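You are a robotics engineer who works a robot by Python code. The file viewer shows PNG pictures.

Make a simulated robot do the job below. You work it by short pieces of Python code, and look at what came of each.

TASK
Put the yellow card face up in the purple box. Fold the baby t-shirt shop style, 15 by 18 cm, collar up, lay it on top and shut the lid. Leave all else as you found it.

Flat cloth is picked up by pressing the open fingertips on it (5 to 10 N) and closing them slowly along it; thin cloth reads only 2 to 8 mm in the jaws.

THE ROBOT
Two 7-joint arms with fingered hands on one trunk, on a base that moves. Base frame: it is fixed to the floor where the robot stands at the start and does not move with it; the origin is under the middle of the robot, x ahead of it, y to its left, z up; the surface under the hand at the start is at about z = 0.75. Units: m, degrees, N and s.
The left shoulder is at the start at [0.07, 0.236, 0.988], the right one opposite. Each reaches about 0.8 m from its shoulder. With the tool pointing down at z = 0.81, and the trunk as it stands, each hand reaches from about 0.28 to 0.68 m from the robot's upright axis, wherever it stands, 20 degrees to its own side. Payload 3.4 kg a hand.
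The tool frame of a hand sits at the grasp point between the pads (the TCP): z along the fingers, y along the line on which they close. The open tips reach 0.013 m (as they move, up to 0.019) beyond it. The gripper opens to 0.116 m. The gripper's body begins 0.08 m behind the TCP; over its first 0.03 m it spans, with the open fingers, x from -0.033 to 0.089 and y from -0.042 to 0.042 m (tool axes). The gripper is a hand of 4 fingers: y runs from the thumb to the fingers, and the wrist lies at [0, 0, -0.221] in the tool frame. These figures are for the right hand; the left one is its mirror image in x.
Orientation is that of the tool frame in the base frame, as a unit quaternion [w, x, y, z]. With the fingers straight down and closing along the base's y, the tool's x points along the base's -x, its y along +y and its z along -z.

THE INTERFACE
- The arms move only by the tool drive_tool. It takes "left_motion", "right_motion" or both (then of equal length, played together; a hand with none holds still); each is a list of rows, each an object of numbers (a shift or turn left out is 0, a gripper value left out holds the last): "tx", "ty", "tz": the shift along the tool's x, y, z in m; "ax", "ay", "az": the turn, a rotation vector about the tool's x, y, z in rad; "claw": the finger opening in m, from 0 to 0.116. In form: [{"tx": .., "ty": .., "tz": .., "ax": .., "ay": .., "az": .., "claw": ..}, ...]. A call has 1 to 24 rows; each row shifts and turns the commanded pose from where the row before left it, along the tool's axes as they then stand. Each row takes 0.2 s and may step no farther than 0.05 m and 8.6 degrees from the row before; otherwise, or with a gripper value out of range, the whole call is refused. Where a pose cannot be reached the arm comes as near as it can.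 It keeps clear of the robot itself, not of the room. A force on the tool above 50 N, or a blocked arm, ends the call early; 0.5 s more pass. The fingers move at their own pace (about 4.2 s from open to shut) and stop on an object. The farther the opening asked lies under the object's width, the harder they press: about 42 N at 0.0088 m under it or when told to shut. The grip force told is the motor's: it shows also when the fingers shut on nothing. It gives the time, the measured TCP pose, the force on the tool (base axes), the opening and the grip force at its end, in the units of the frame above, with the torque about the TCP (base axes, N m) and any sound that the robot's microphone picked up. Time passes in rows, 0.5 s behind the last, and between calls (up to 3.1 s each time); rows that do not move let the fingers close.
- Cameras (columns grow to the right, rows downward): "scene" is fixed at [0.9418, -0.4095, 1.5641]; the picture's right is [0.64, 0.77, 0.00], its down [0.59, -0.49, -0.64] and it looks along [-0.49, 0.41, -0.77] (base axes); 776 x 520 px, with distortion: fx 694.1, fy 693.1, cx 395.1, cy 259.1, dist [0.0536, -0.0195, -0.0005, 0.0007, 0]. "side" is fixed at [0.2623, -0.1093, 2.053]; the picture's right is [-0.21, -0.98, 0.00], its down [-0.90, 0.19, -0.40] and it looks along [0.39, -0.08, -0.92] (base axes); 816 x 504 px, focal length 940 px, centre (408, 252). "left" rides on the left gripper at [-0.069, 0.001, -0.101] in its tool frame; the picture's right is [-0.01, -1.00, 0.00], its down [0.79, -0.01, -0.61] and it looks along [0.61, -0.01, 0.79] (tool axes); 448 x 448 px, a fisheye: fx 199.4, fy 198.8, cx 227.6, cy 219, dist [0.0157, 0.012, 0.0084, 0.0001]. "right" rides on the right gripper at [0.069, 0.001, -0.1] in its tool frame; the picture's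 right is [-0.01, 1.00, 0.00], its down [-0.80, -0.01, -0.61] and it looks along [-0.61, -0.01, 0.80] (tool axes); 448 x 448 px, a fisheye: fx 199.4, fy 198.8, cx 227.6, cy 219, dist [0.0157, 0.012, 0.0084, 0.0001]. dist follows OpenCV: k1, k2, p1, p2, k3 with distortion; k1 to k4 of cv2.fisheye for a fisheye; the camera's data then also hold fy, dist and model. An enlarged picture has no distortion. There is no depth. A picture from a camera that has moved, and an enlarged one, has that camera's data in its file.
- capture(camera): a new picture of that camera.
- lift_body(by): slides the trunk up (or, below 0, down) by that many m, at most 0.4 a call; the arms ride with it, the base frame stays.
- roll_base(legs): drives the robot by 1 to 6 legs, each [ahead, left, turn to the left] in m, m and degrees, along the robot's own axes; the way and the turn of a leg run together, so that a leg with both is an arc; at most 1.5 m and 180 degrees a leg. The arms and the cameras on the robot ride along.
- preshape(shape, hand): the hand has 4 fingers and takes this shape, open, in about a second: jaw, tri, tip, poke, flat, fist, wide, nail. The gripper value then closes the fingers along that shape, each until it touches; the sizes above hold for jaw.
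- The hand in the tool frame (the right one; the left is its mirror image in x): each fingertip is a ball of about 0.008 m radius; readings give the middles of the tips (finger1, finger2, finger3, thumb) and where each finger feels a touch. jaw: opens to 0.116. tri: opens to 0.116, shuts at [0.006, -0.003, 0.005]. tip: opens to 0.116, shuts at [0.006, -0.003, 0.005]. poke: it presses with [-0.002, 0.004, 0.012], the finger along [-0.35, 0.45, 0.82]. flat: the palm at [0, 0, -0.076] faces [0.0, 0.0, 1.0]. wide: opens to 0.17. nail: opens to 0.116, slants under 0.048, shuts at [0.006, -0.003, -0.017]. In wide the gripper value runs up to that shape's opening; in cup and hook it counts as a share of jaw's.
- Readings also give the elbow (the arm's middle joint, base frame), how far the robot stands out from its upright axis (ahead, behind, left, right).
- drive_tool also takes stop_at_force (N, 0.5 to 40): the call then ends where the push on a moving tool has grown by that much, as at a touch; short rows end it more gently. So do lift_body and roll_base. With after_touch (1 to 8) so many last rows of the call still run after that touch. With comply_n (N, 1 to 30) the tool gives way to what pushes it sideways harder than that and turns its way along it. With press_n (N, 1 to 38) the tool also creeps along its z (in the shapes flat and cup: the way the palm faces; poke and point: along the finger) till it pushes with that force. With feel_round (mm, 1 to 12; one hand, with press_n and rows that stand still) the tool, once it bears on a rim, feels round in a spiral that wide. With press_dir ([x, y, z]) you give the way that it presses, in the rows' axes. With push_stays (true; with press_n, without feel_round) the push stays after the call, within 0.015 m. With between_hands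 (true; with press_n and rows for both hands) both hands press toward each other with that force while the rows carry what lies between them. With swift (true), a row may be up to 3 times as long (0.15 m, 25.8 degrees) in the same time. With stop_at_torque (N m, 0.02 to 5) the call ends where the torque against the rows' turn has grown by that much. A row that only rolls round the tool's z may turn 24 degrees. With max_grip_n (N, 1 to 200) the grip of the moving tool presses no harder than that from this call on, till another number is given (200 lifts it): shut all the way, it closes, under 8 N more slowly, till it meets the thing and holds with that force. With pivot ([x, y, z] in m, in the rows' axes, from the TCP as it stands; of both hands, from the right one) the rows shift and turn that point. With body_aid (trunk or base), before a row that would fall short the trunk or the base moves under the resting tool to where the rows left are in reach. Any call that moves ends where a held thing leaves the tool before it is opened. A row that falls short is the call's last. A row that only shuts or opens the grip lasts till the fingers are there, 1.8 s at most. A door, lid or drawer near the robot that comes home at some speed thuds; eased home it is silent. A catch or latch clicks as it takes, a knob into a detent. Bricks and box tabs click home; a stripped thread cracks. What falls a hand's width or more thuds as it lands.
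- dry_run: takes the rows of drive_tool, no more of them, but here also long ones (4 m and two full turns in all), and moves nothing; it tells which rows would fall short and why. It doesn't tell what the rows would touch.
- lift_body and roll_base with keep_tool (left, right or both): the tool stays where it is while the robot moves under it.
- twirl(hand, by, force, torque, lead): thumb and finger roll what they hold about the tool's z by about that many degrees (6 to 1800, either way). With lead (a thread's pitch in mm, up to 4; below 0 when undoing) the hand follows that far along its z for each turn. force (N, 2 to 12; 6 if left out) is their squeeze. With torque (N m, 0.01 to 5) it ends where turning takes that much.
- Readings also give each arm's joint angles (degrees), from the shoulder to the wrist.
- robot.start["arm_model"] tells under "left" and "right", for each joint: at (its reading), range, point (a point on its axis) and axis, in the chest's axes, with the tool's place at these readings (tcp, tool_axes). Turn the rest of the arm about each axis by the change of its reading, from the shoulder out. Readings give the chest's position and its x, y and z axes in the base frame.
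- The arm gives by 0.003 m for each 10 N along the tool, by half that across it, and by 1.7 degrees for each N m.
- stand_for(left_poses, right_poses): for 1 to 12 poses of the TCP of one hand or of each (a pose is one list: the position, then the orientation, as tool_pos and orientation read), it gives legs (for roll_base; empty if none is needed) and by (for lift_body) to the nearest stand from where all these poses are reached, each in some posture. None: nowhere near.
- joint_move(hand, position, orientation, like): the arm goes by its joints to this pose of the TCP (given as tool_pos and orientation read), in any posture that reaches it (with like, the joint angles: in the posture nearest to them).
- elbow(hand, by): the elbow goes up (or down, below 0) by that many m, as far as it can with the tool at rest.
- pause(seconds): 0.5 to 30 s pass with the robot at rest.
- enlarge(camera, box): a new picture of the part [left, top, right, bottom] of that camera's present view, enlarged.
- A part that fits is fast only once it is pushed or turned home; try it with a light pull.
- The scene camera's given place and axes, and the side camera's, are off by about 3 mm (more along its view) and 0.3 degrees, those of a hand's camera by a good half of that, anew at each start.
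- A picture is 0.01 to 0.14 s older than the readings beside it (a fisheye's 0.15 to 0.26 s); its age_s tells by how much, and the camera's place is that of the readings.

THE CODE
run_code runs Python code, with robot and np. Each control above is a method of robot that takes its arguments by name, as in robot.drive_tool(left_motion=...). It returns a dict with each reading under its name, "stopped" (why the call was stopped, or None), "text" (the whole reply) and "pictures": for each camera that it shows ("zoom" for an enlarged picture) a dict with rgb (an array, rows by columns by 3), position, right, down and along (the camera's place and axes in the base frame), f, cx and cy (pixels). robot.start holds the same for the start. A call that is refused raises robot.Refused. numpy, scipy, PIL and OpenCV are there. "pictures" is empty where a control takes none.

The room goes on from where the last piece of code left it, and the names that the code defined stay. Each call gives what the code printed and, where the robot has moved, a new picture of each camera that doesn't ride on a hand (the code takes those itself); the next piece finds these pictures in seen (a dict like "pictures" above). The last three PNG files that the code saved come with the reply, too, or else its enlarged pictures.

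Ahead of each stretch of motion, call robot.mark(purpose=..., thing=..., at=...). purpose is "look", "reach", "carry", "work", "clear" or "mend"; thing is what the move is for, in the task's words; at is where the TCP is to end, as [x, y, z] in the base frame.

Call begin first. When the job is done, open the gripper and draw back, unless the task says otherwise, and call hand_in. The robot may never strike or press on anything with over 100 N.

Request:
begin()

```text
The code runs in /workdir/runs/start0.
clock: 0.0
left_tool_pos: [0.5485, 0.1544, 1.0789]
left_orientation: [-0.001, -0.001, 1.0, 0.0]
left_wrist_force: [0.0, 0.0, 0.0]
left_wrist_torque: [0.0, 0.0, 0.0]
left_width: 0.1159
left_finger_force: 0.1
left_shape: jaw
left_fingertips: [[-0.0192, 0.0659, 0.0052], [0.0184, 0.0658, 0.0049], [0.0195, -0.0662, 0.0046], [-0.0192, -0.0662, 0.0048]]
left_joint angles: [130.5, 4.0, -120.1, 26.6, -48.7, 115.1, -68.9]
left_elbow: [0.288, 0.23, 1.156]
right_tool_pos: [0.5097, -0.2536, 1.1133]
right_orientation: [0.0, 0.0, 1.0, 0.001]
right_wrist_force: [0.0, 0.0, 0.0]
right_wrist_torque: [0.0, 0.0, 0.0]
right_width: 0.1159
right_finger_force: 0.0
right_shape: jaw
right_fingertips: [[0.0193, 0.0653, 0.0048], [-0.0188, 0.0673, 0.005], [-0.0189, -0.065, 0.0042], [0.0193, -0.0661, 0.0041]]
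right_joint angles: [142.8, 19.7, -129.5, 43.1, -44.8, 115.1, 106.0]
right_elbow: [0.245, -0.308, 1.189]
trunk travel left (down, up): [-0.495, 0.445]
robot x, y, heading: [-0.0003, -0.0021, -0.1]
stands out: [0.64, 0.26, 0.3, 0.38]
chest position: [0.0031, -0.0004, 0.9885]
chest axes: [[1.0, 0.0, -0.0031], [0.0, 1.0, 0.0004], [0.0031, -0.0004, 1.0]]
at 0 s; pictures: scene, side
```

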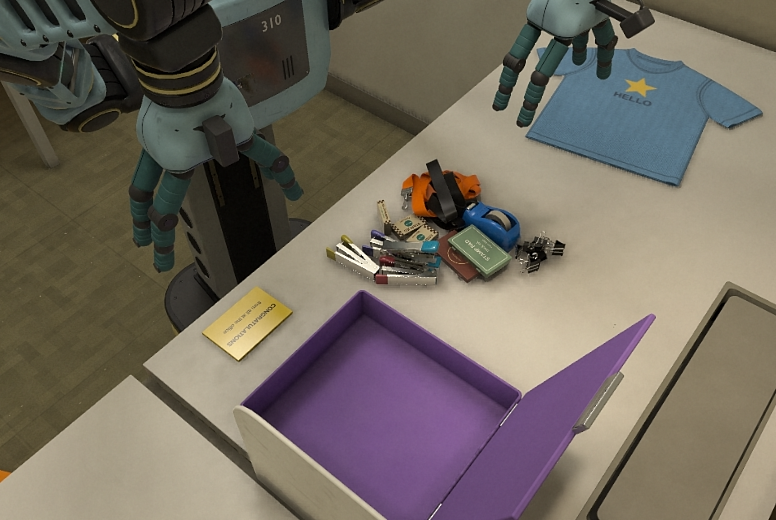

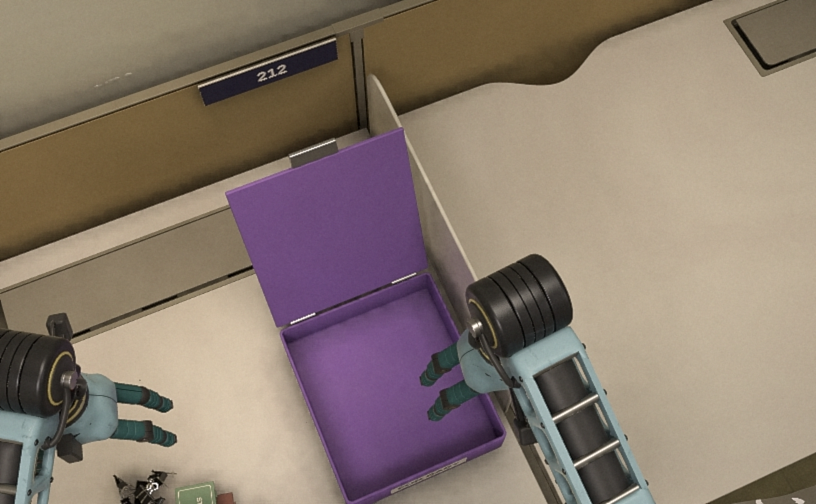

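```python
import numpy as np, cv2, json
from PIL import Image
print(robot.start.keys())
for k,v in robot.start.items():
    if k not in ('pictures','text'): print(k, v)
for k,v in robot.start['pictures'].items():
    print(k,{a:b for a,b in v.items() if a!='rgb'})
def save(p,name,scale=1):
    im=Image.fromarray(p['rgb'] if isinstance(p,dict) else p)
    if scale!=1: im=im.resize((int(im.width*scale),int(im.height*scale)),Image.BICUBIC)
    im.save(name)
r=robot.capture(camera='left'); pl=r['pictures']['left']; save(pl,'l.png',2)
print(r['text'])
print({a:b for a,b in pl.items() if a!='rgb'})
r=robot.capture(camera='right'); pr=r['pictures']['right']; save(pr,'r.png',2)
print({a:b for a,b in pr.items() if a!='rgb'})
```

```text
dict_keys(['stopped', 'text', 'clock', 'left_tool_pos', 'left_orientation', 'left_wrist_force', 'left_wrist_torque', 'left_width', 'left_finger_force', 'left_shape', 'left_fingertips', 'left_joint angles', 'left_elbow', 'right_tool_pos', 'right_orientation', 'right_wrist_force', 'right_wrist_torque', 'right_width', 'right_finger_force', 'right_shape', 'right_fingertips', 'right_joint angles', 'right_elbow', 'trunk travel left (down, up)', 'robot x, y, heading', 'stands out', 'chest position', 'chest axes', 'pictures', 'arm_model'])
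stopped None
clock 0.0
left_tool_pos [0.5485, 0.1544, 1.0789]
left_orientation [-0.001, -0.001, 1.0, 0.0]
left_wrist_force [0.0, 0.0, 0.0]
left_wrist_torque [0.0, 0.0, 0.0]
left_width 0.1159
left_finger_force 0.1
left_shape jaw
left_fingertips [[-0.0192, 0.0659, 0.0052], [0.0184, 0.0658, 0.0049], [0.0195, -0.0662, 0.0046], [-0.0192, -0.0662, 0.0048]]
left_joint angles [130.5, 4.0, -120.1, 26.6, -48.7, 115.1, -68.9]
left_elbow [0.288, 0.23, 1.156]
right_tool_pos [0.5097, -0.2536, 1.1133]
right_orientation [0.0, 0.0, 1.0, 0.001]
right_wrist_force [0.0, 0.0, 0.0]
right_wrist_torque [0.0, 0.0, 0.0]
right_width 0.1159
right_finger_force 0.0
right_shape jaw
right_fingertips [[0.0193, 0.0653, 0.0048], [-0.0188, 0.0673, 0.005], [-0.0189, -0.065, 0.0042], [0.0193, -0.0661, 0.0041]]
right_joint angles [142.8, 19.7, -129.5, 43.1, -44.8, 115.1, 106.0]
right_elbow [0.245, -0.308, 1.189]
trunk travel left (down, up) [-0.495, 0.445]
robot x, y, heading [-0.0003, -0.0021, -0.1]
stands out [0.64, 0.26, 0.3, 0.38]
chest position [0.0031, -0.0004, 0.9885]
chest axes [[1.0, 0.0, -0.0031], [0.0, 1.0, 0.0004], [0.0031, -0.0004, 1.0]]
arm_model {'left': {'at': [130.5, 3.99, -120.15, 26.63, -48.75, 115.1, -68.88], 'range': [[-66.0, 170.0], [-23.0, 147.0], [-147.0, 147.0], [2.0, 144.0], [-164.0, 164.0], [-115.0, 115.0], [-172.0, 172.0]], 'point': [[0.0669, 0.1696, 0.0002], [0.0669, 0.2365, 0.0002], [0.129, 0.2422, 0.0536], [0.2845, 0.2309, 0.1682], [0.3666, 0.2224, 0.2269], [0.5407, 0.1554, 0.3153], [0.5409, 0.1554, 0.2603]], 'axis': [[0.0, -1.0, 0.0004], [-0.6518, 0.0003, 0.7584], [-0.7566, -0.0698, -0.6502], [0.5371, 0.5008, -0.6788], [-0.8435, 0.3243, -0.4282], [0.3585, 0.9335, 0.0009], [-0.0045, 0.0007, 1.0]], 'slides': [False, False, False, False, False, False, False], 'tcp': [0.5417, 0.1553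, 0.0939], 'tool_axes': [[-1.0, -0.002, -0.0045], [-0.002, 1.0, -0.0007], [0.0045, -0.0007, -1.0]]}, 'right': {'at': [142.84, 19.71, -129.51, 43.14, -44.78, 115.09, 106.03], 'range': [[-66.0, 170.0], [-23.0, 147.0], [-147.0, 147.0], [2.0, 144.0], [-164.0, 164.0], [-115.0, 115.0], [-172.0, 172.0]], 'point': [[0.0669, -0.1688, 0.0004], [0.0669, -0.2357, 0.0004], [0.1134, -0.2633, 0.0621], [0.2408, -0.307, 0.2011], [0.3223, -0.3045, 0.2612], [0.5014, -0.2527, 0.3498], [0.5017, -0.2527, 0.2948]], 'axis': [[0.0, -1.0, 0.0004], [0.7989, -0.0003, -0.6015], [0.5662, -0.3369, 0.7522], [-0.4873, 0.5992, 0.6352], [0.8677, 0.2507, 0.4292], [-0.2769, 0.9609, -0.0014], [0.0059, 0.0002, -1.0]], 'slides': [False, False, False, False, False, False, False], 'tcp': [0.5027, -0.2527, 0.1284], 'tool_axes': [[-1.0, -0.0008, -0.0059], [-0.0008, 1.0, 0.0002], [0.0059, 0.0002, -1.0]]}}
scene {'position': array([ 0.9418, -0.4095,  1.5641]), 'right': array([0.6413, 0.7673, 0.    ]), 'down': array([ 0.5894, -0.4926, -0.6403]), 'along': array([-0.4913,  0.4106, -0.7681]), 'f': 694.1, 'cx': 395.1, 'cy': 259.1, 'fy': 693.1, 'dist': array([ 0.0536, -0.0195, -0.0005,  0.0007,  0.    ]), 'model': 'radial', 'age_s': 0.022}
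right {'position': array([ 0.4412, -0.253 ,  1.2144]), 'right': array([0.0088, 1.    , 0.0013]), 'down': array([ 0.7957, -0.0078,  0.6056]), 'along': array([ 0.6056, -0.0043, -0.7957]), 'f': 199.4, 'cx': 227.6, 'cy': 219.0, 'fy': 198.8, 'dist': array([0.0157, 0.012 , 0.0084, 0.0001]), 'model': 'fisheye', 'age_s': 0.249}
left {'position': array([0.6177, 0.155 , 1.1794]), 'right': array([ 1.040e-02, -9.999e-01, -4.000e-04]), 'down': array([-0.7933, -0.0085,  0.6088]), 'along': array([-0.6088, -0.006 , -0.7933]), 'f': 199.4, 'cx': 227.6, 'cy': 219.0, 'fy': 198.8, 'dist': array([0.0157, 0.012 , 0.0084, 0.0001]), 'model': 'fisheye', 'age_s': 0.218}
side {'position': array([ 0.2623, -0.1093,  2.053 ]), 'right': array([-0.2082, -0.9781,  0.    ]), 'down': array([-0.8951,  0.1905, -0.403 ]), 'along': array([ 0.3942, -0.0839, -0.9152]), 'f': 940.5, 'cx': 408.0, 'cy': 252.0, 'age_s': 0.017}
taken
{'position': array([0.6177, 0.155 , 1.1794]), 'right': array([ 1.040e-02, -9.999e-01, -4.000e-04]), 'down': array([-0.7933, -0.0085,  0.6088]), 'along': array([-0.6088, -0.006 , -0.7933]), 'f': 199.4, 'cx': 227.6, 'cy': 219.0, 'fy': 198.8, 'dist': array([0.0157, 0.012 , 0.0084, 0.0001]), 'model': 'fisheye', 'age_s': 0.218}
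{'position': array([ 0.4412, -0.253 ,  1.2144]), 'right': array([0.0088, 1.    , 0.0013]), 'down': array([ 0.7957, -0.0078,  0.6056]), 'along': array([ 0.6056, -0.0043, -0.7957]), 'f': 199.4, 'cx': 227.6, 'cy': 219.0, 'fy': 198.8, 'dist': array([0.0157, 0.012 , 0.0084, 0.0001]), 'model': 'fisheye', 'age_s': 0.249}
at 0 s; pictures: l.png, r.png
```

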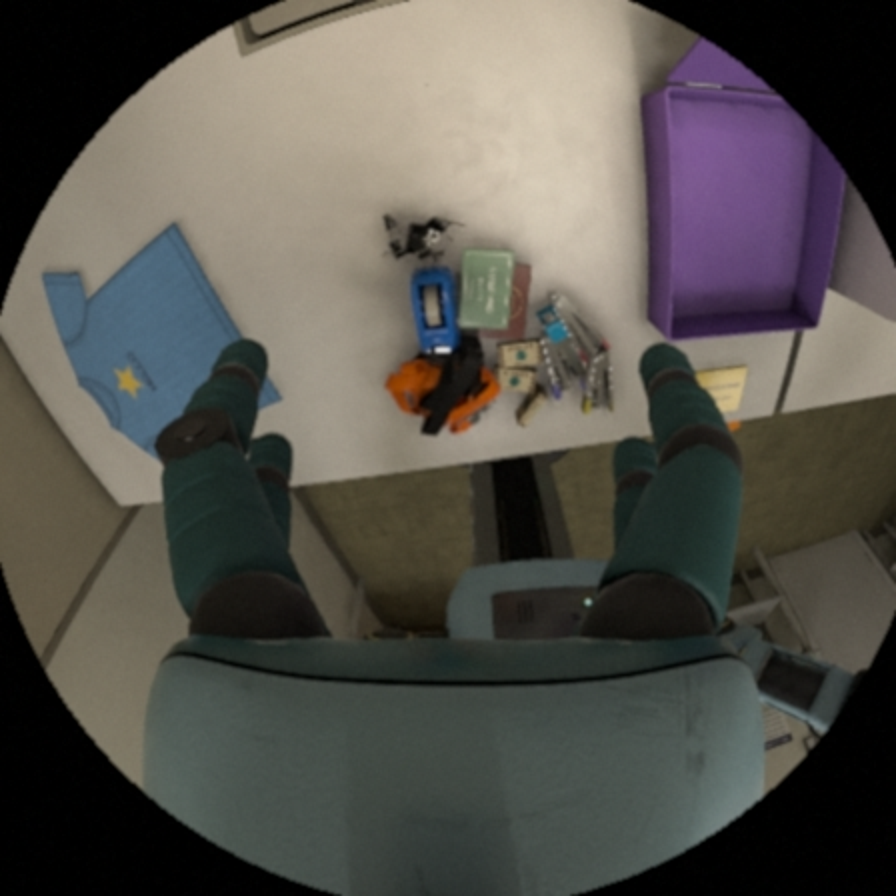

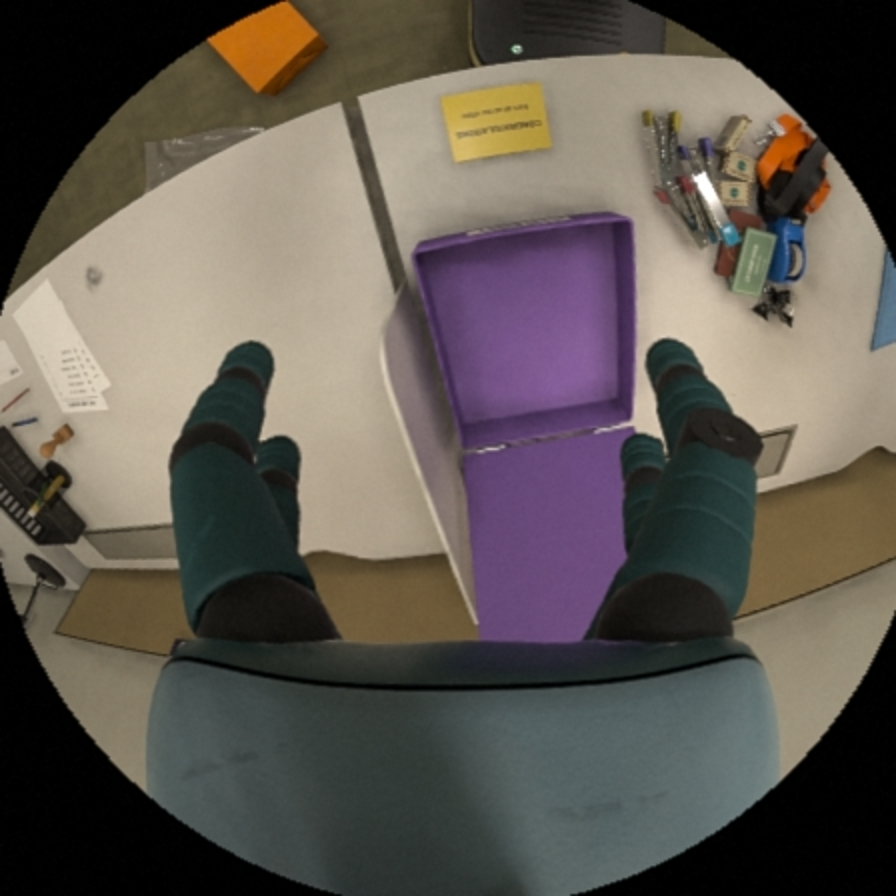

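```python
def ray(p,u,v):
    f=p['f']; fy=p.get('fy',f); cx,cy=p['cx'],p['cy']
    K=np.array([[f,0,cx],[0,fy,cy],[0,0,1.]])
    m=p.get('model')
    pt=np.array([[[u,v]]],float)
    if m=='fisheye':
        xd=(u-cx)/f; yd=(v-cy)/fy; td=np.hypot(xd,yd); k=p['dist']; t=td
        for _ in range(30):
            t-= (t*(1+k[0]*t**2+k[1]*t**4+k[2]*t**6+k[3]*t**8)-td)/(1+3*k[0]*t**2+5*k[1]*t**4+7*k[2]*t**6+9*k[3]*t**8)
        d=np.array([np.sin(t)*xd/max(td,1e-9),np.sin(t)*yd/max(td,1e-9),np.cos(t)])
    elif m=='radial':
        x,y=cv2.undistortPoints(pt,K,np.array(p['dist']))[0,0]; d=np.array([x,y,1])
    else: d=np.array([(u-cx)/f,(v-cy)/fy,1])
    w=d[0]*np.array(p['right'])+d[1]*np.array(p['down'])+d[2]*np.array(p['along'])
    return np.array(p['position']),w/np.linalg.norm(w)
def onz(p,u,v,z=0.75):
    o,d=ray(p,u,v); return o+d*(z-o[2])/d[2]
def proj(p,P):
    P=np.atleast_2d(np.array(P,float))-np.array(p['position'])
    c=np.stack([P@np.array(p['right']),P@np.array(p['down']),P@np.array(p['along'])],1)
    f=p['f']; fy=p.get('fy',f); cx,cy=p['cx'],p['cy']; m=p.get('model')
    if m=='fisheye':
        r=np.hypot(c[:,0],c[:,1]); t=np.arctan2(r,c[:,2]); k=p['dist']
        td=t*(1+k[0]*t**2+k[1]*t**4+k[2]*t**6+k[3]*t**8)
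        x=c[:,0]/np.maximum(r,1e-9)*td; y=c[:,1]/np.maximum(r,1e-9)*td
    else:
        x=c[:,0]/c[:,2]; y=c[:,1]/c[:,2]
        if m=='radial':
            k1,k2,p1,p2,k3=p['dist']; r2=x*x+y*y; g=1+k1*r2+k2*r2**2+k3*r2**3
            x,y=x*g+2*p1*x*y+p2*(r2+2*x*x), y*g+p1*(r2+2*y*y)+2*p2*x*y
    return np.stack([x*f+cx,y*fy+cy],1)
def tri(obs):
    A=np.zeros((3,3));b=np.zeros(3);R=[]
    for p,u,v in obs:
        o,d=ray(p,u,v); M=np.eye(3)-np.outer(d,d); A+=M;b+=M@o;R.append((o,M))
    X=np.linalg.solve(A,b)
    return X,[round(float(np.linalg.norm(M@(X-o))),4) for o,M in R]
def ortho(p,x0,x1,y0,y1,z=0.75,res=0.0005,grid=0.05):
    # picture: up=+x, left=+y
    xs=np.arange(x1,x0,-res); ys=np.arange(y1,y0,-res)
    X,Y=np.meshgrid(xs,ys,indexing='ij')
    uv=proj(p,np.stack([X.ravel(),Y.ravel(),np.full(X.size,z)],1)).reshape(X.shape+(2,)).astype(np.float32)
    im=cv2.remap(np.ascontiguousarray(p['rgb']),uv[...,0],uv[...,1],cv2.INTER_CUBIC)
    if grid:
        ov=im.copy()
        for gx in np.arange(np.ceil(x0/grid)*grid,x1,grid):
            r=int(round((x1-gx)/res)); cv2.line(ov,(0,r),(im.shape[1],r),(255,0,0),1); cv2.putText(im,'%.2f'%gx,(2,r-2),0,0.4,(255,0,0),1);cv2.putText(ov,'%.2f'%gx,(2,r-2),0,0.4,(255,0,0),1)
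        for gy in np.arange(np.ceil(y0/grid)*grid,y1,grid):
            c=int(round((y1-gy)/res)); cv2.line(ov,(c,0),(c,im.shape[0]),(255,0,0),1); cv2.putText(im,'%.2f'%gy,(c+2,12),0,0.4,(255,0,0),1);cv2.putText(ov,'%.2f'%gy,(c+2,12),0,0.4,(255,0,0),1)
        im=cv2.addWeighted(im,0.7,ov,0.3,0)
    return im
def zoom(cam,box):
    return robot.enlarge(camera=cam,box=box)['pictures']['zoom']
zs=zoom('scene',[510,20,776,200]); save(zs,'zs.png')
zc=zoom('scene',[180,265,320,375]); save(zc,'zc.png')
zb=zoom('side',[200,100,540,504]); save(zb,'zb.png')
print({a:(b if a!='rgb' else b.shape) for a,b in zs.items()})
S0=robot.start['pictures']['scene']; D0=robot.start['pictures']['side']
```

```text
{'position': array([ 0.9418, -0.4095,  1.5641]), 'right': array([0.6413, 0.7673, 0.    ]), 'down': array([ 0.5894, -0.4926, -0.6403]), 'along': array([-0.4913,  0.4106, -0.7681]), 'f': 2011.0, 'cx': -320.4, 'cy': 688.0, 'age_s': 0.022, 'rgb': (519, 776, 3)}
at 0 s; pictures: zs.png, zc.png, zb.png
```

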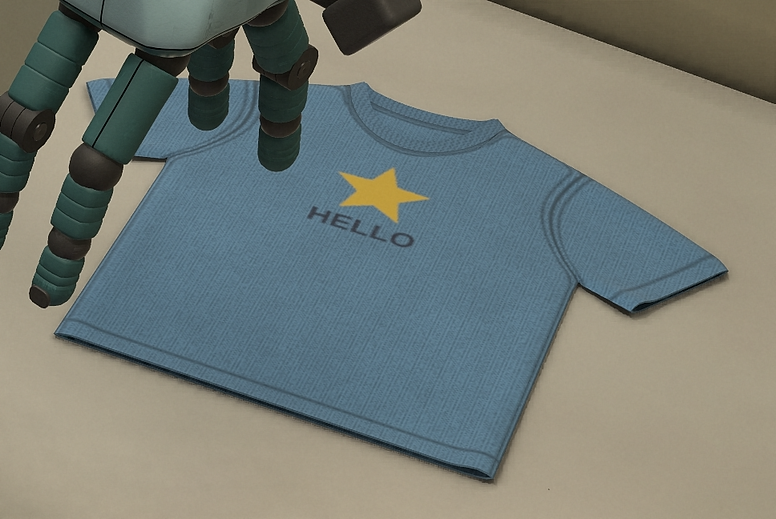

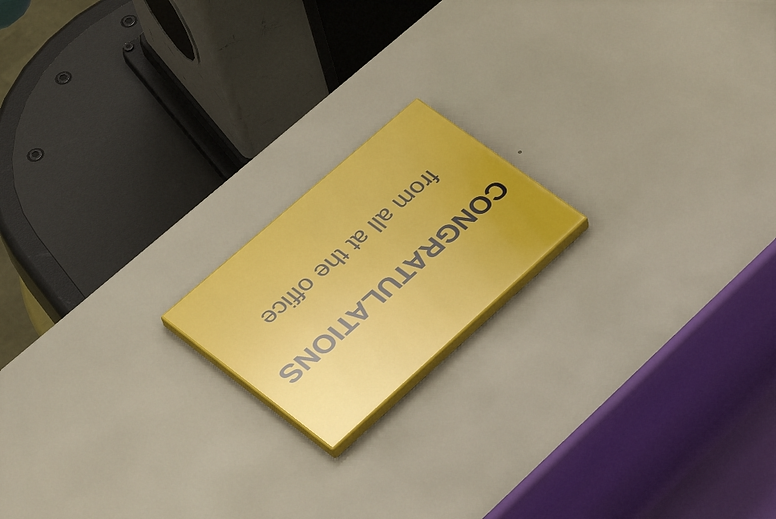

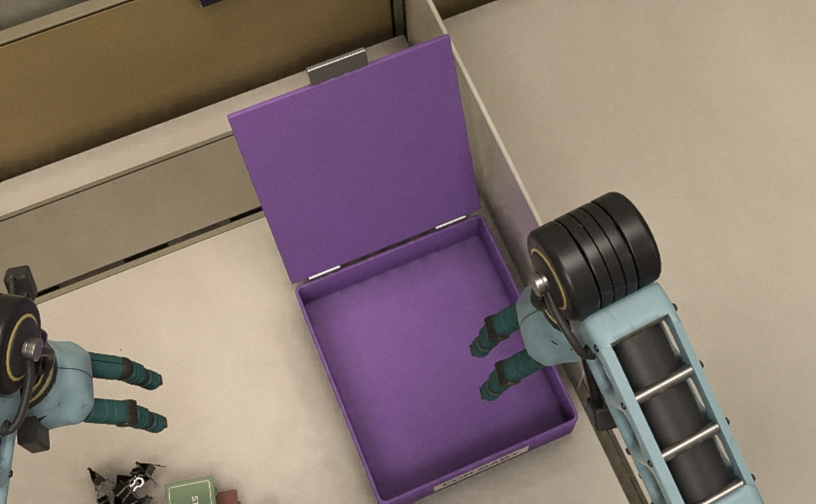

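```python
save(ortho(S0,0.2,1.05,-0.45,0.9,res=0.001,grid=0.1),'o1.png')
save(ortho(pl,0.2,1.05,-0.45,0.9,res=0.001,grid=0.1),'o2.png')
save(ortho(pr,0.2,1.05,-0.55,0.5,res=0.001,grid=0.1),'o3.png')
```

```text
at 0 s; pictures: o1.png, o2.png, o3.png
```

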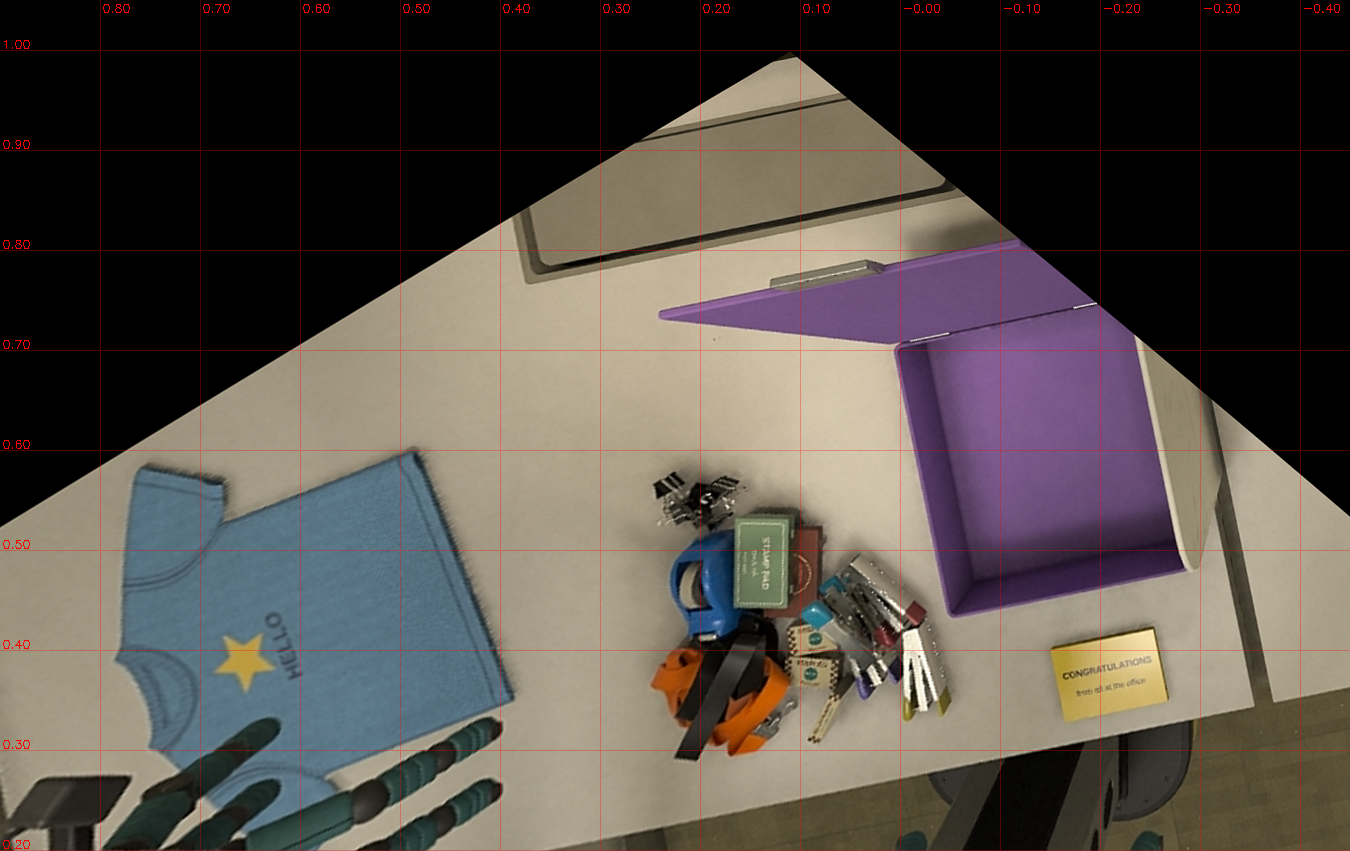

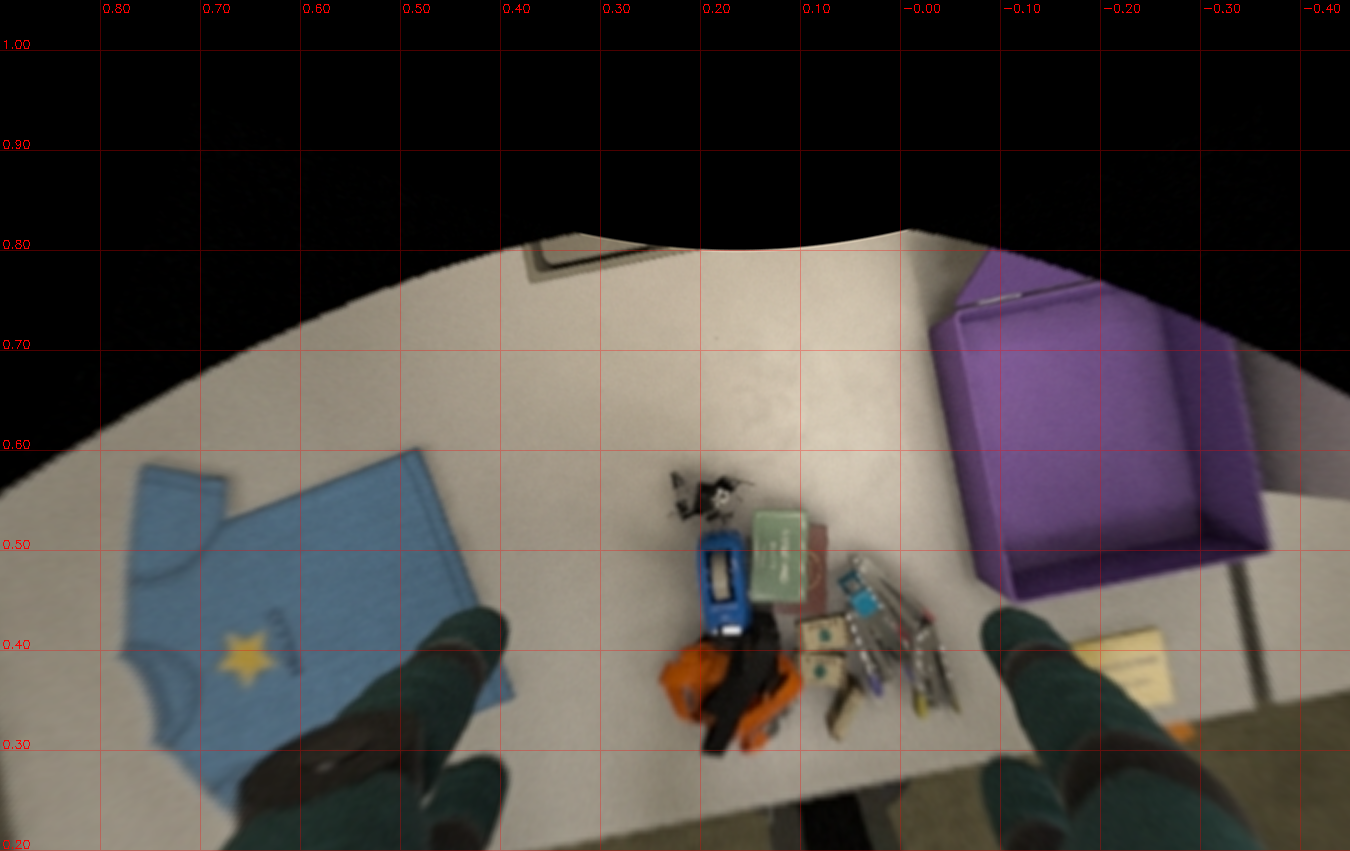

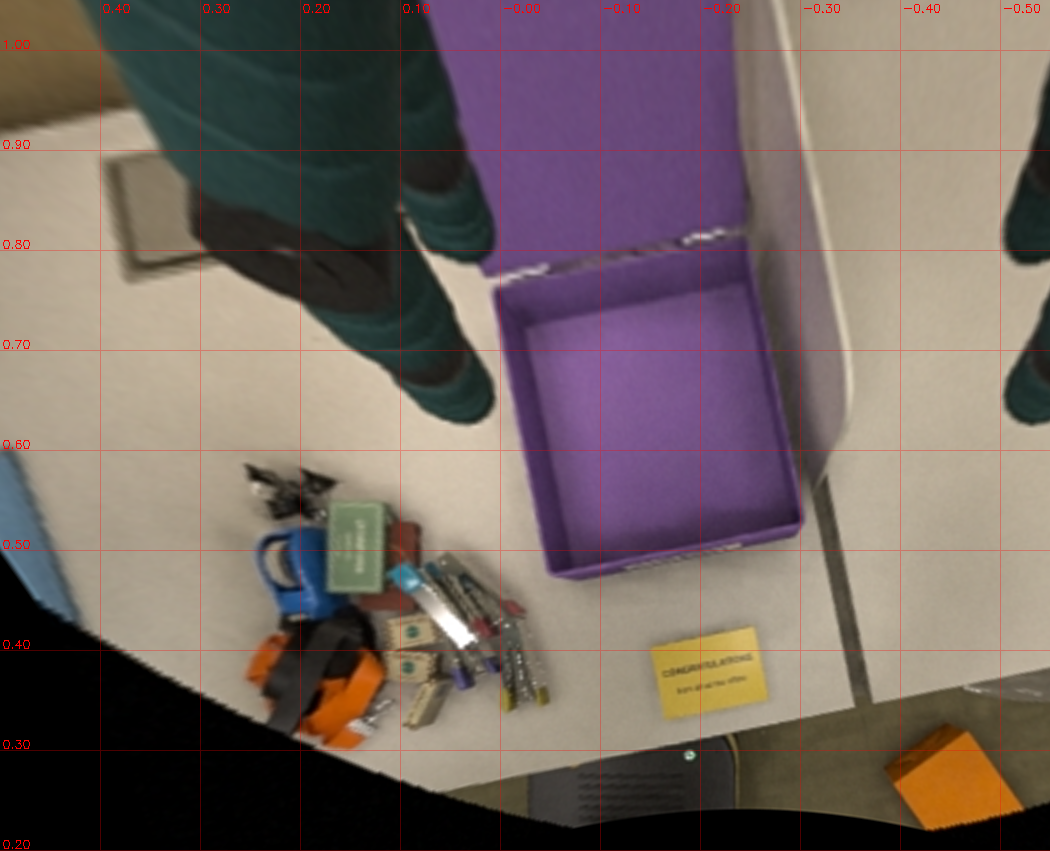

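```python
np.set_printoptions(precision=4,suppress=True)
print('shirt')
for n,uv in dict(hemN=(55,335),hemF=(493,479),pitF=(579,285),slF1=(633,311),slF2=(727,270),colF=(500,120),colN=(363,83),slN2=(87,82),pitN=(167,160),shF=(585,175)).items():
    print(n,onz(zs,*uv,0.753))
print('card')
for uv in [(162,319),(418,99),(588,217),(336,449)]: print(onz(zc,*uv,0.754))
print('box')
print('FL top',tri([(S0,362,291),(pl,672/2,337/2),(pr,633/2,218/2),(zb,381,503)]))
print('FR top',tri([(S0,241,405),(pl,817/2,325/2),(pr,414/2,253/2),(zb,577,416)]))
print('BL top',tri([(S0,522,395),(pl,667/2,89/2),(pr,632/2,420/2),(zb,297,287)]))
print('BR top',tri([(pr,463/2,449/2),(zb,481,214)]))
print('lid TL',tri([(S0,654,316),(zb,229,116)]))
save(ortho(pl,-0.3,0.9,0.0,1.3,res=0.0012,grid=0.1),'o2.png')
zl=zoom('left',[0,80,190,330]); save(zl,'zl.png')
zl2=zoom('scene',[540,300,700,460]); save(zl2,'zl2.png')
```

```text
shirt
hemN [0.3542 0.3825 0.753 ]
hemF [0.6029 0.4832 0.753 ]
pitF [0.5328 0.6713 0.753 ]
slF1 [0.5691 0.6753 0.753 ]
slF2 [0.5844 0.7562 0.753 ]
colF [0.3946 0.7821 0.753 ]
colN [0.3066 0.7456 0.753 ]
slN2 [0.1817 0.5981 0.753 ]
pitN [0.2785 0.5718 0.753 ]
shF [0.4685 0.7731 0.753 ]
card
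[ 0.3538 -0.2682  0.754 ]
[ 0.3327 -0.1656  0.754 ]
[ 0.404  -0.1506  0.754 ]
[ 0.4251 -0.2525  0.754 ]
box
FL top (array([ 0.4714, -0.076 ,  0.8101]), [0.0024, 0.0055, 0.0031, 0.0049])
FR top (array([ 0.5158, -0.2949,  0.8107]), [0.0006, 0.0025, 0.0012, 0.0034])
BL top (array([ 0.72  , -0.0256,  0.8106]), [0.0029, 0.002, 0.0022, 0.0018])
BR top (array([ 0.757 , -0.2449,  0.8222]), [0.0006, 0.0006])
lid TL (array([ 0.8134, -0.0043,  1.0548]), [0.0011, 0.0011])
at 0 s; pictures: o2.png, zl.png, zl2.png
```

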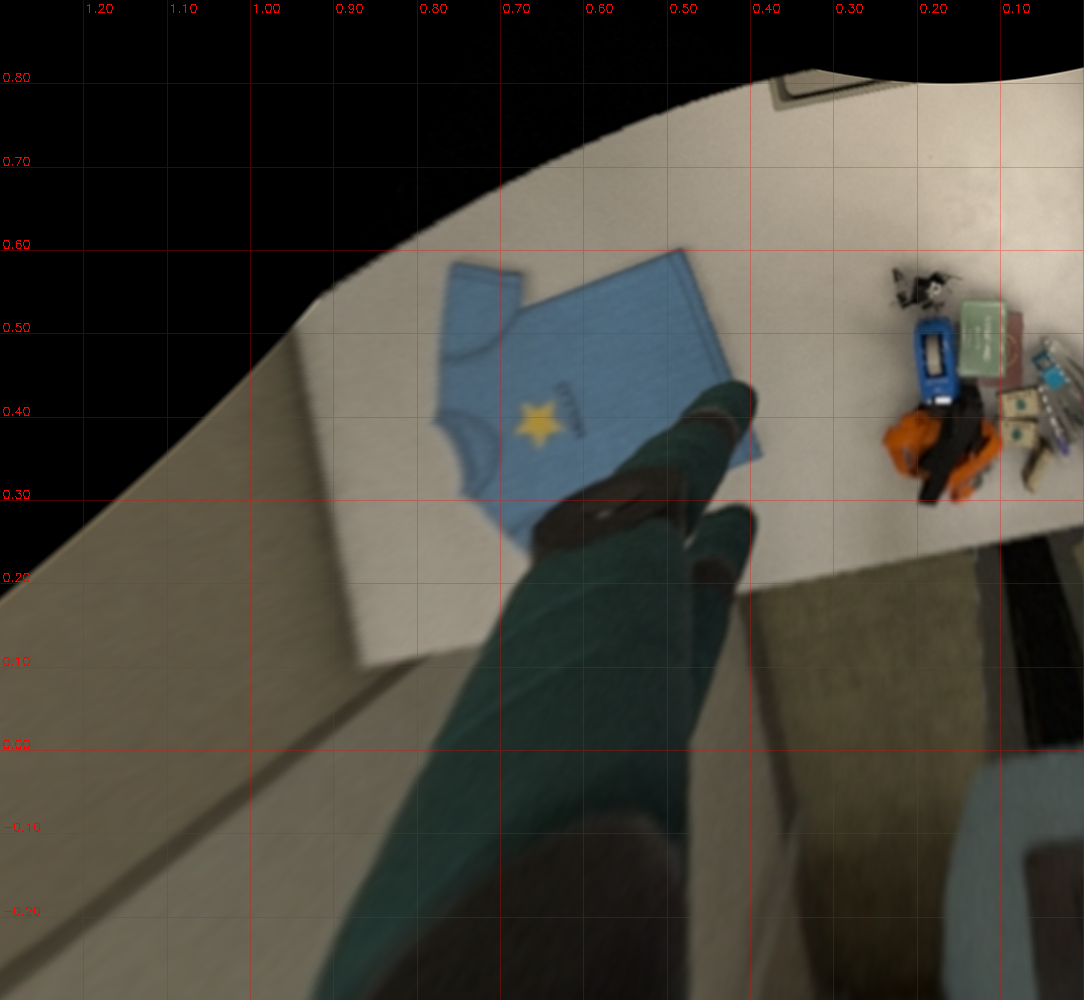

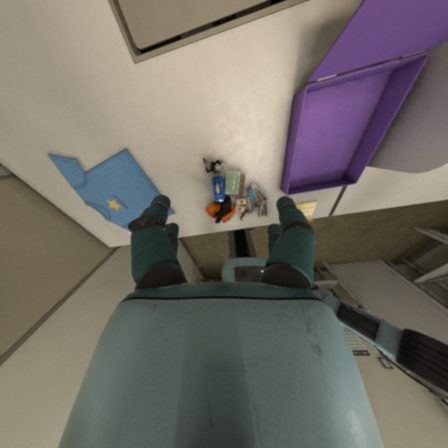

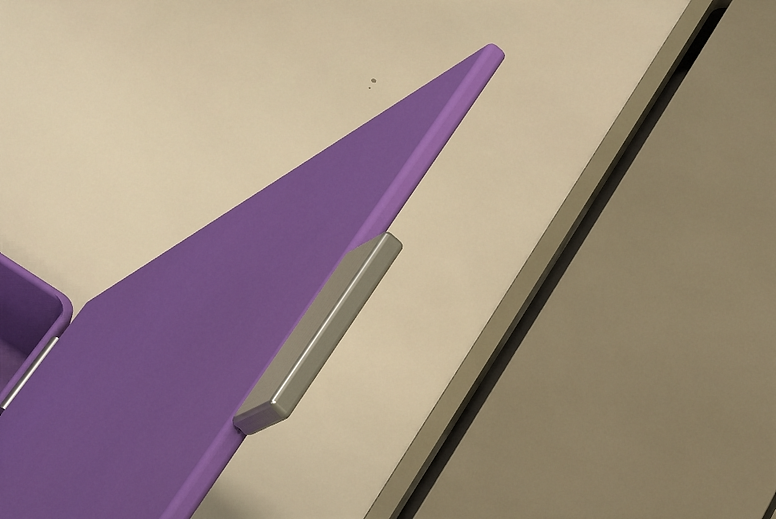

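```python
A=np.radians(11.5); eu=np.array([np.cos(A),np.sin(A),0]); ev=np.array([-np.sin(A),np.cos(A),0]); ez=np.array([0,0,1.])
def uvz(P): P=np.array(P); return np.array([P@eu,P@ev,P[2]])
def W(u,v,z): return u*eu+v*ev+z*ez
for uv in [(330,93),(380,117),(418,136)]: print('floor line',uvz(onz(S0,*uv,0.0)))
for uv in [(296/2,492/2),(345/2,585/2)]: print('floor line L',uvz(onz(pl,*uv,0.0)))
for uv in [(145,365),(300,232),(480,83)]: print('edge',uvz(onz(S0,*uv,0.75)))
for uv in [(660,12),(770,54)]: print('left edge',uvz(onz(S0,*uv,0.75)))
print('div base',uvz(onz(pr,404/2,283/2,0.75)))
z1=zoom('scene',[200,370,420,520]); save(z1,'a.png')
z2=zoom('scene',[225,335,260,365]); save(z2,'b.png')
z3=zoom('side',[340,40,560,330]); save(z3,'c.png')
```

```text
floor line [-0.6514  0.8989  0.    ]
floor line [-0.422   0.9072  0.    ]
floor line [-0.2551  0.9096 -0.    ]
floor line L [-0.4168  0.9525  0.    ]
floor line L [-1.1823  1.0249  0.    ]
edge [ 0.2706 -0.4142  0.75  ]
edge [ 0.2658 -0.1088  0.75  ]
edge [0.2695 0.3887 0.75  ]
left edge [0.4304 0.8295 0.75  ]
left edge [0.6672 0.8174 0.75  ]
div base [ 0.4902 -0.4199  0.75  ]
at 0 s; pictures: a.png, b.png, c.png
```

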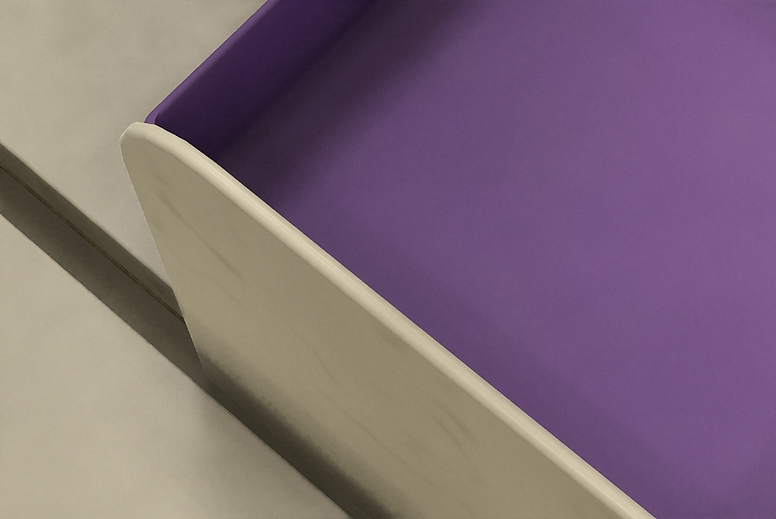

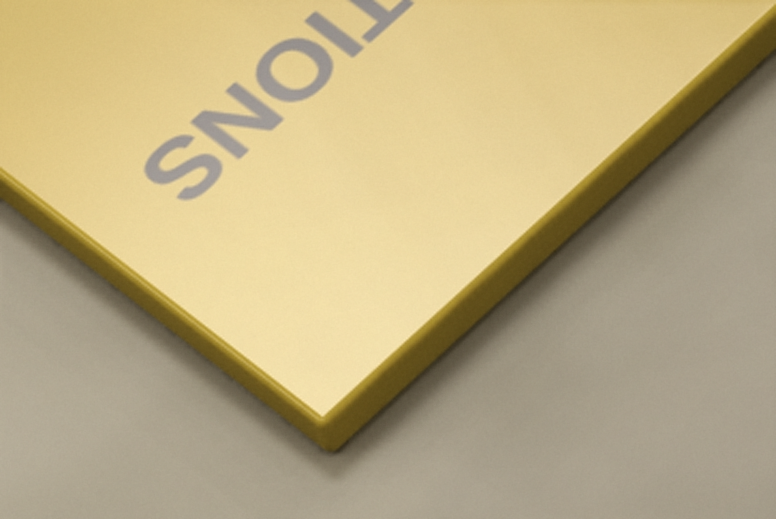

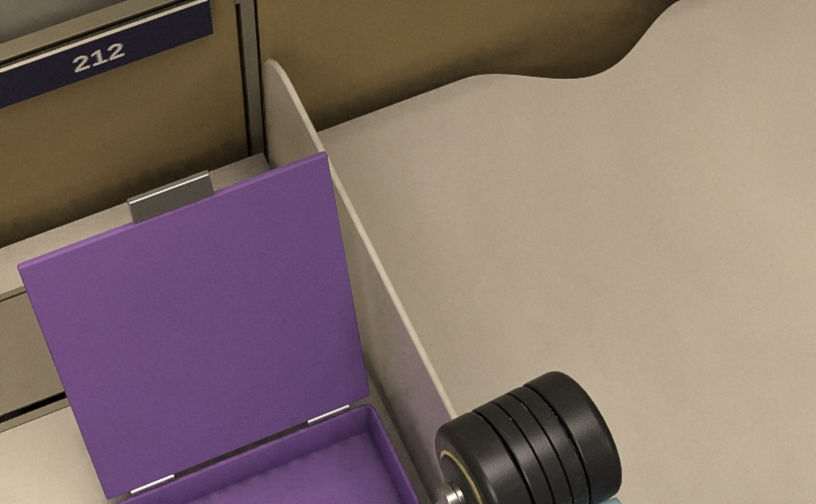

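```python
def onplane(p,u,v,n,c):
    o,d=ray(p,u,v); return o+d*(c-o@n)/(d@n)
P=onz(z2,330,451,0.75); print('card bottom',P, 'top', onplane(z2,325,418,eu,P@eu))
for vv in (-0.42,-0.425):
    print(vv,[uvz(onplane(z1,*uv,ev,vv)) for uv in [(200,160),(640,512),(125,135)]],[uvz(onplane(z3,*uv,ev,vv)) for uv in [(450,410),(300,105)]],[uvz(onplane(pr,uv[0]/2,uv[1]/2,ev,vv)) for uv in [(385,360),(470,600)]])
print('tab L',uvz(tri([(zl2,396,238),(z3,128,201)])[0]),'tab R',uvz(tri([(zl2,282,412),(z3,208,173)])[0]))
print('tab base L',uvz(tri([(zl2,352,249),(z3,133,222)])[0]),'R',uvz(tri([(zl2,235,418),(z3,213,194)])[0]))
print('lid TL',uvz(tri([(zl2,488,45),(z3,19,267)])[0]),'lid BL',uvz(tri([(zl2,88,301),(z3,108,497)])[0]))
for n,uv in dict(FL=(381,503),FR=(577,416),BL=(297,287),BR=(481,214)).items(): print(n,uvz(onz(zb,*uv,0.81)))

from scipy.spatial.transform import Rotation as Rot, Slerp
def q2R(q): return Rot.from_quat([q[1],q[2],q[3],q[0]]).as_matrix()
def R2q(R): q=Rot.from_matrix(R).as_quat(); return [q[3],q[0],q[1],q[2]]
def Rdown(yaw,tilt_axis=None,tilt=0):
    R=Rot.from_euler('z',yaw,degrees=True).as_matrix()@np.diag([-1,1,-1.])
    if tilt: R=Rot.from_rotvec(np.array(tilt_axis)/np.linalg.norm(tilt_axis)*np.radians(tilt)).as_matrix()@R
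    return R
ST=dict(robot.start)
def upd(r,show=True):
    for k,v in r.items():
        if k not in('pictures',): ST[k]=v
    if show: print(r['text'])
    return r
def pose(h): return np.array(ST[h+'_tool_pos']),q2R(ST[h+'_orientation'])
def brief(r,hands=('left','right')):
    upd(r,False)
    print('t',r.get('clock'),'stopped',r.get('stopped'),'|',r['text'].split('\n')[0][:200])
    for h in hands:
        print(' ',h,'p',r[h+'_tool_pos'],'uvz',uvz(r[h+'_tool_pos']),'F',r[h+'_wrist_force'],'w',r[h+'_width'],'g',r[h+'_finger_force'],'q',r[h+'_joint angles'],'elb',uvz(r[h+'_elbow']))
    for l in r['text'].split('\n')[1:]:
        if not any(l.startswith(s) for s in('left_','right_','clock','trunk','robot x','stands','chest')) or 'touch' in l: print('  ',l)
    return r
def rows_from(p0,R0,ps,Rs,cl):
    rows=[];p=p0;R=R0
    for pi,Ri,c in zip(ps,Rs,cl):
        d=R.T@(pi-p); a=Rot.from_matrix(R.T@Ri).as_rotvec()
        row=dict(tx=float(d[0]),ty=float(d[1]),tz=float(d[2]),ax=float(a[0]),ay=float(a[1]),az=float(a[2]))
        if c is not None: row['claw']=float(c)
        rows.append(row);p=pi;R=Ri
    return rows
def interp(p0,R0,wps):
    # wps: (pos,R,claw,n)
    ps=[];Rs=[];cl=[];p=p0;R=R0
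    for pi,Ri,c,n in wps:
        pi=p if pi is None else np.array(pi,float); Ri=R if Ri is None else Ri
        a=Rot.from_matrix(R.T@Ri).as_rotvec()
        for k in range(1,n+1):
            ps.append(p+(pi-p)*k/n); Rs.append(R@Rot.from_rotvec(a*k/n).as_matrix()); cl.append(c)
        p=pi;R=Ri
    return ps,Rs,cl
def mk(h,wps):
    p0,R0=pose(h); return rows_from(p0,R0,*interp(p0,R0,wps))
def go(left=None,right=None,dry=False,**kw):
    a={}
    if left: a['left_motion']=mk('left',left)
    if right: a['right_motion']=mk('right',right)
    if dry: print(robot.dry_run(**a)['text']); return
    return brief(robot.drive_tool(**a,**kw),[h for h,x in(('left',left),('right',right)) if x])
cardC=np.mean([[0.3538,-0.2682],[0.3327,-0.1656],[0.404,-0.1506],[0.4251,-0.2525]],0); print(cardC, uvz([*cardC,0]))
for uv in [(443/2,95/2),(540/2,82/2),(552/2,147/2),(454/2,162/2)]: print(uvz(onz(pr,*uv,0.754)))
Rc=Rdown(101.7)
go(right=[([*cardC,0.83],Rc,0.092,14),([*cardC,0.77],Rc,0.092,2)],dry=True)
```

```text
card bottom [ 0.4249 -0.2535  0.75  ] top [ 0.4248 -0.253   0.7547]
-0.42 [array([ 0.5266, -0.42  ,  0.9226]), array([ 0.6918, -0.42  ,  0.9265]), array([ 0.4867, -0.42  ,  0.8905])] [array([ 0.6214, -0.42  ,  0.9366]), array([ 0.9041, -0.42  ,  0.9452])] [array([ 0.5073, -0.42  ,  0.9261]), array([ 0.8795, -0.42  ,  0.9299])]
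-0.425 [array([ 0.5359, -0.425 ,  0.9416]), array([ 0.6962, -0.425 ,  0.9454]), array([ 0.4972, -0.425 ,  0.9104])] [array([ 0.6288, -0.425 ,  0.9152]), array([ 0.9169, -0.425 ,  0.9239])] [array([ 0.5148, -0.425 ,  0.909 ]), array([ 0.9091, -0.425 ,  0.913 ])]
tab L [ 0.8028 -0.2507  1.0745] tab R [ 0.803  -0.3092  1.0724]
tab base L [ 0.7945 -0.2497  1.059 ] R [ 0.7941 -0.3087  1.0574]
lid TL [ 0.7937 -0.1663  1.0562] lid BL [ 0.7057 -0.1653  0.813 ]
FL [ 0.4427 -0.1656  0.81  ]
FR [ 0.4434 -0.3915  0.81  ]
BL [ 0.6988 -0.1682  0.81  ]
BR [ 0.6974 -0.3925  0.81  ]
[ 0.3789 -0.2092] [ 0.3296 -0.2806  0.    ]
[ 0.2905 -0.3286  0.754 ]
[ 0.2928 -0.2274  0.754 ]
[ 0.3657 -0.2269  0.754 ]
[ 0.3655 -0.3331  0.754 ]
every row is in reach
right fingertips at the last pose, as now bent (base frame): [[0.317, -0.241, 0.766], [0.309, -0.204, 0.766], [0.438, -0.178, 0.766], [0.446, -0.215, 0.766]]
at 0 s; pictures: scene, side
```

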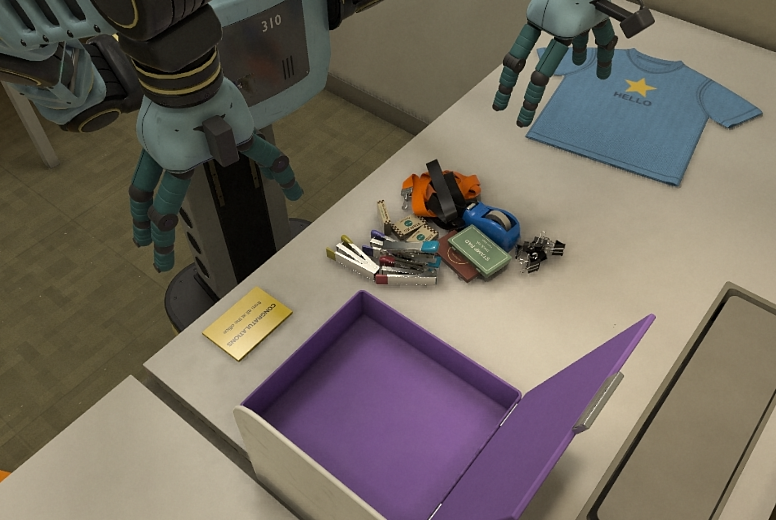

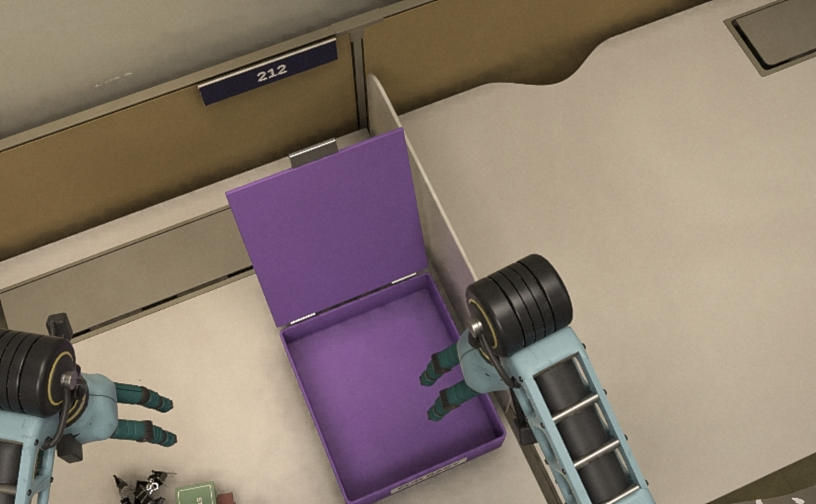

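```python
cardP=W(0.3293,-0.2800,0.0)
robot.mark(purpose='reach',thing='yellow card',at=[float(cardP[0]),float(cardP[1]),0.768])
r=go(right=[(cardP+ez*0.86,Rdown(95),0.092,12),(cardP+ez*0.79,Rc,0.092,3)])
print(r['right_fingertips'])
def cap(c): return robot.capture(camera=c)['pictures'][c]
p=cap('right'); save(p,'r.png',2)
save(ortho(p,0.3,0.48,-0.3,-0.12,z=0.7545,res=0.00025,grid=0.02),'o.png')
```

```text
t 4.5 stopped None | clock: 4.5
  right p [0.3775, -0.2087, 0.7904] uvz [ 0.3283 -0.2798  0.7904] F [0.2, 0.9, 0.6] w 0.0911 g 0.2 q [125.7, 58.7, -123.5, 127.4, -76.9, 78.1, 50.3] elb [ 0.1157 -0.4899  1.071 ]
   right joints allow a turn about the tool's z of: [120.0, -220.0]
[[0.0188, 0.054, 0.0049], [-0.0189, 0.0545, 0.0051], [-0.019, -0.0541, 0.0051], [0.0192, -0.0536, 0.0052]]
at 5 s; pictures: scene, side, r.png, o.png
```

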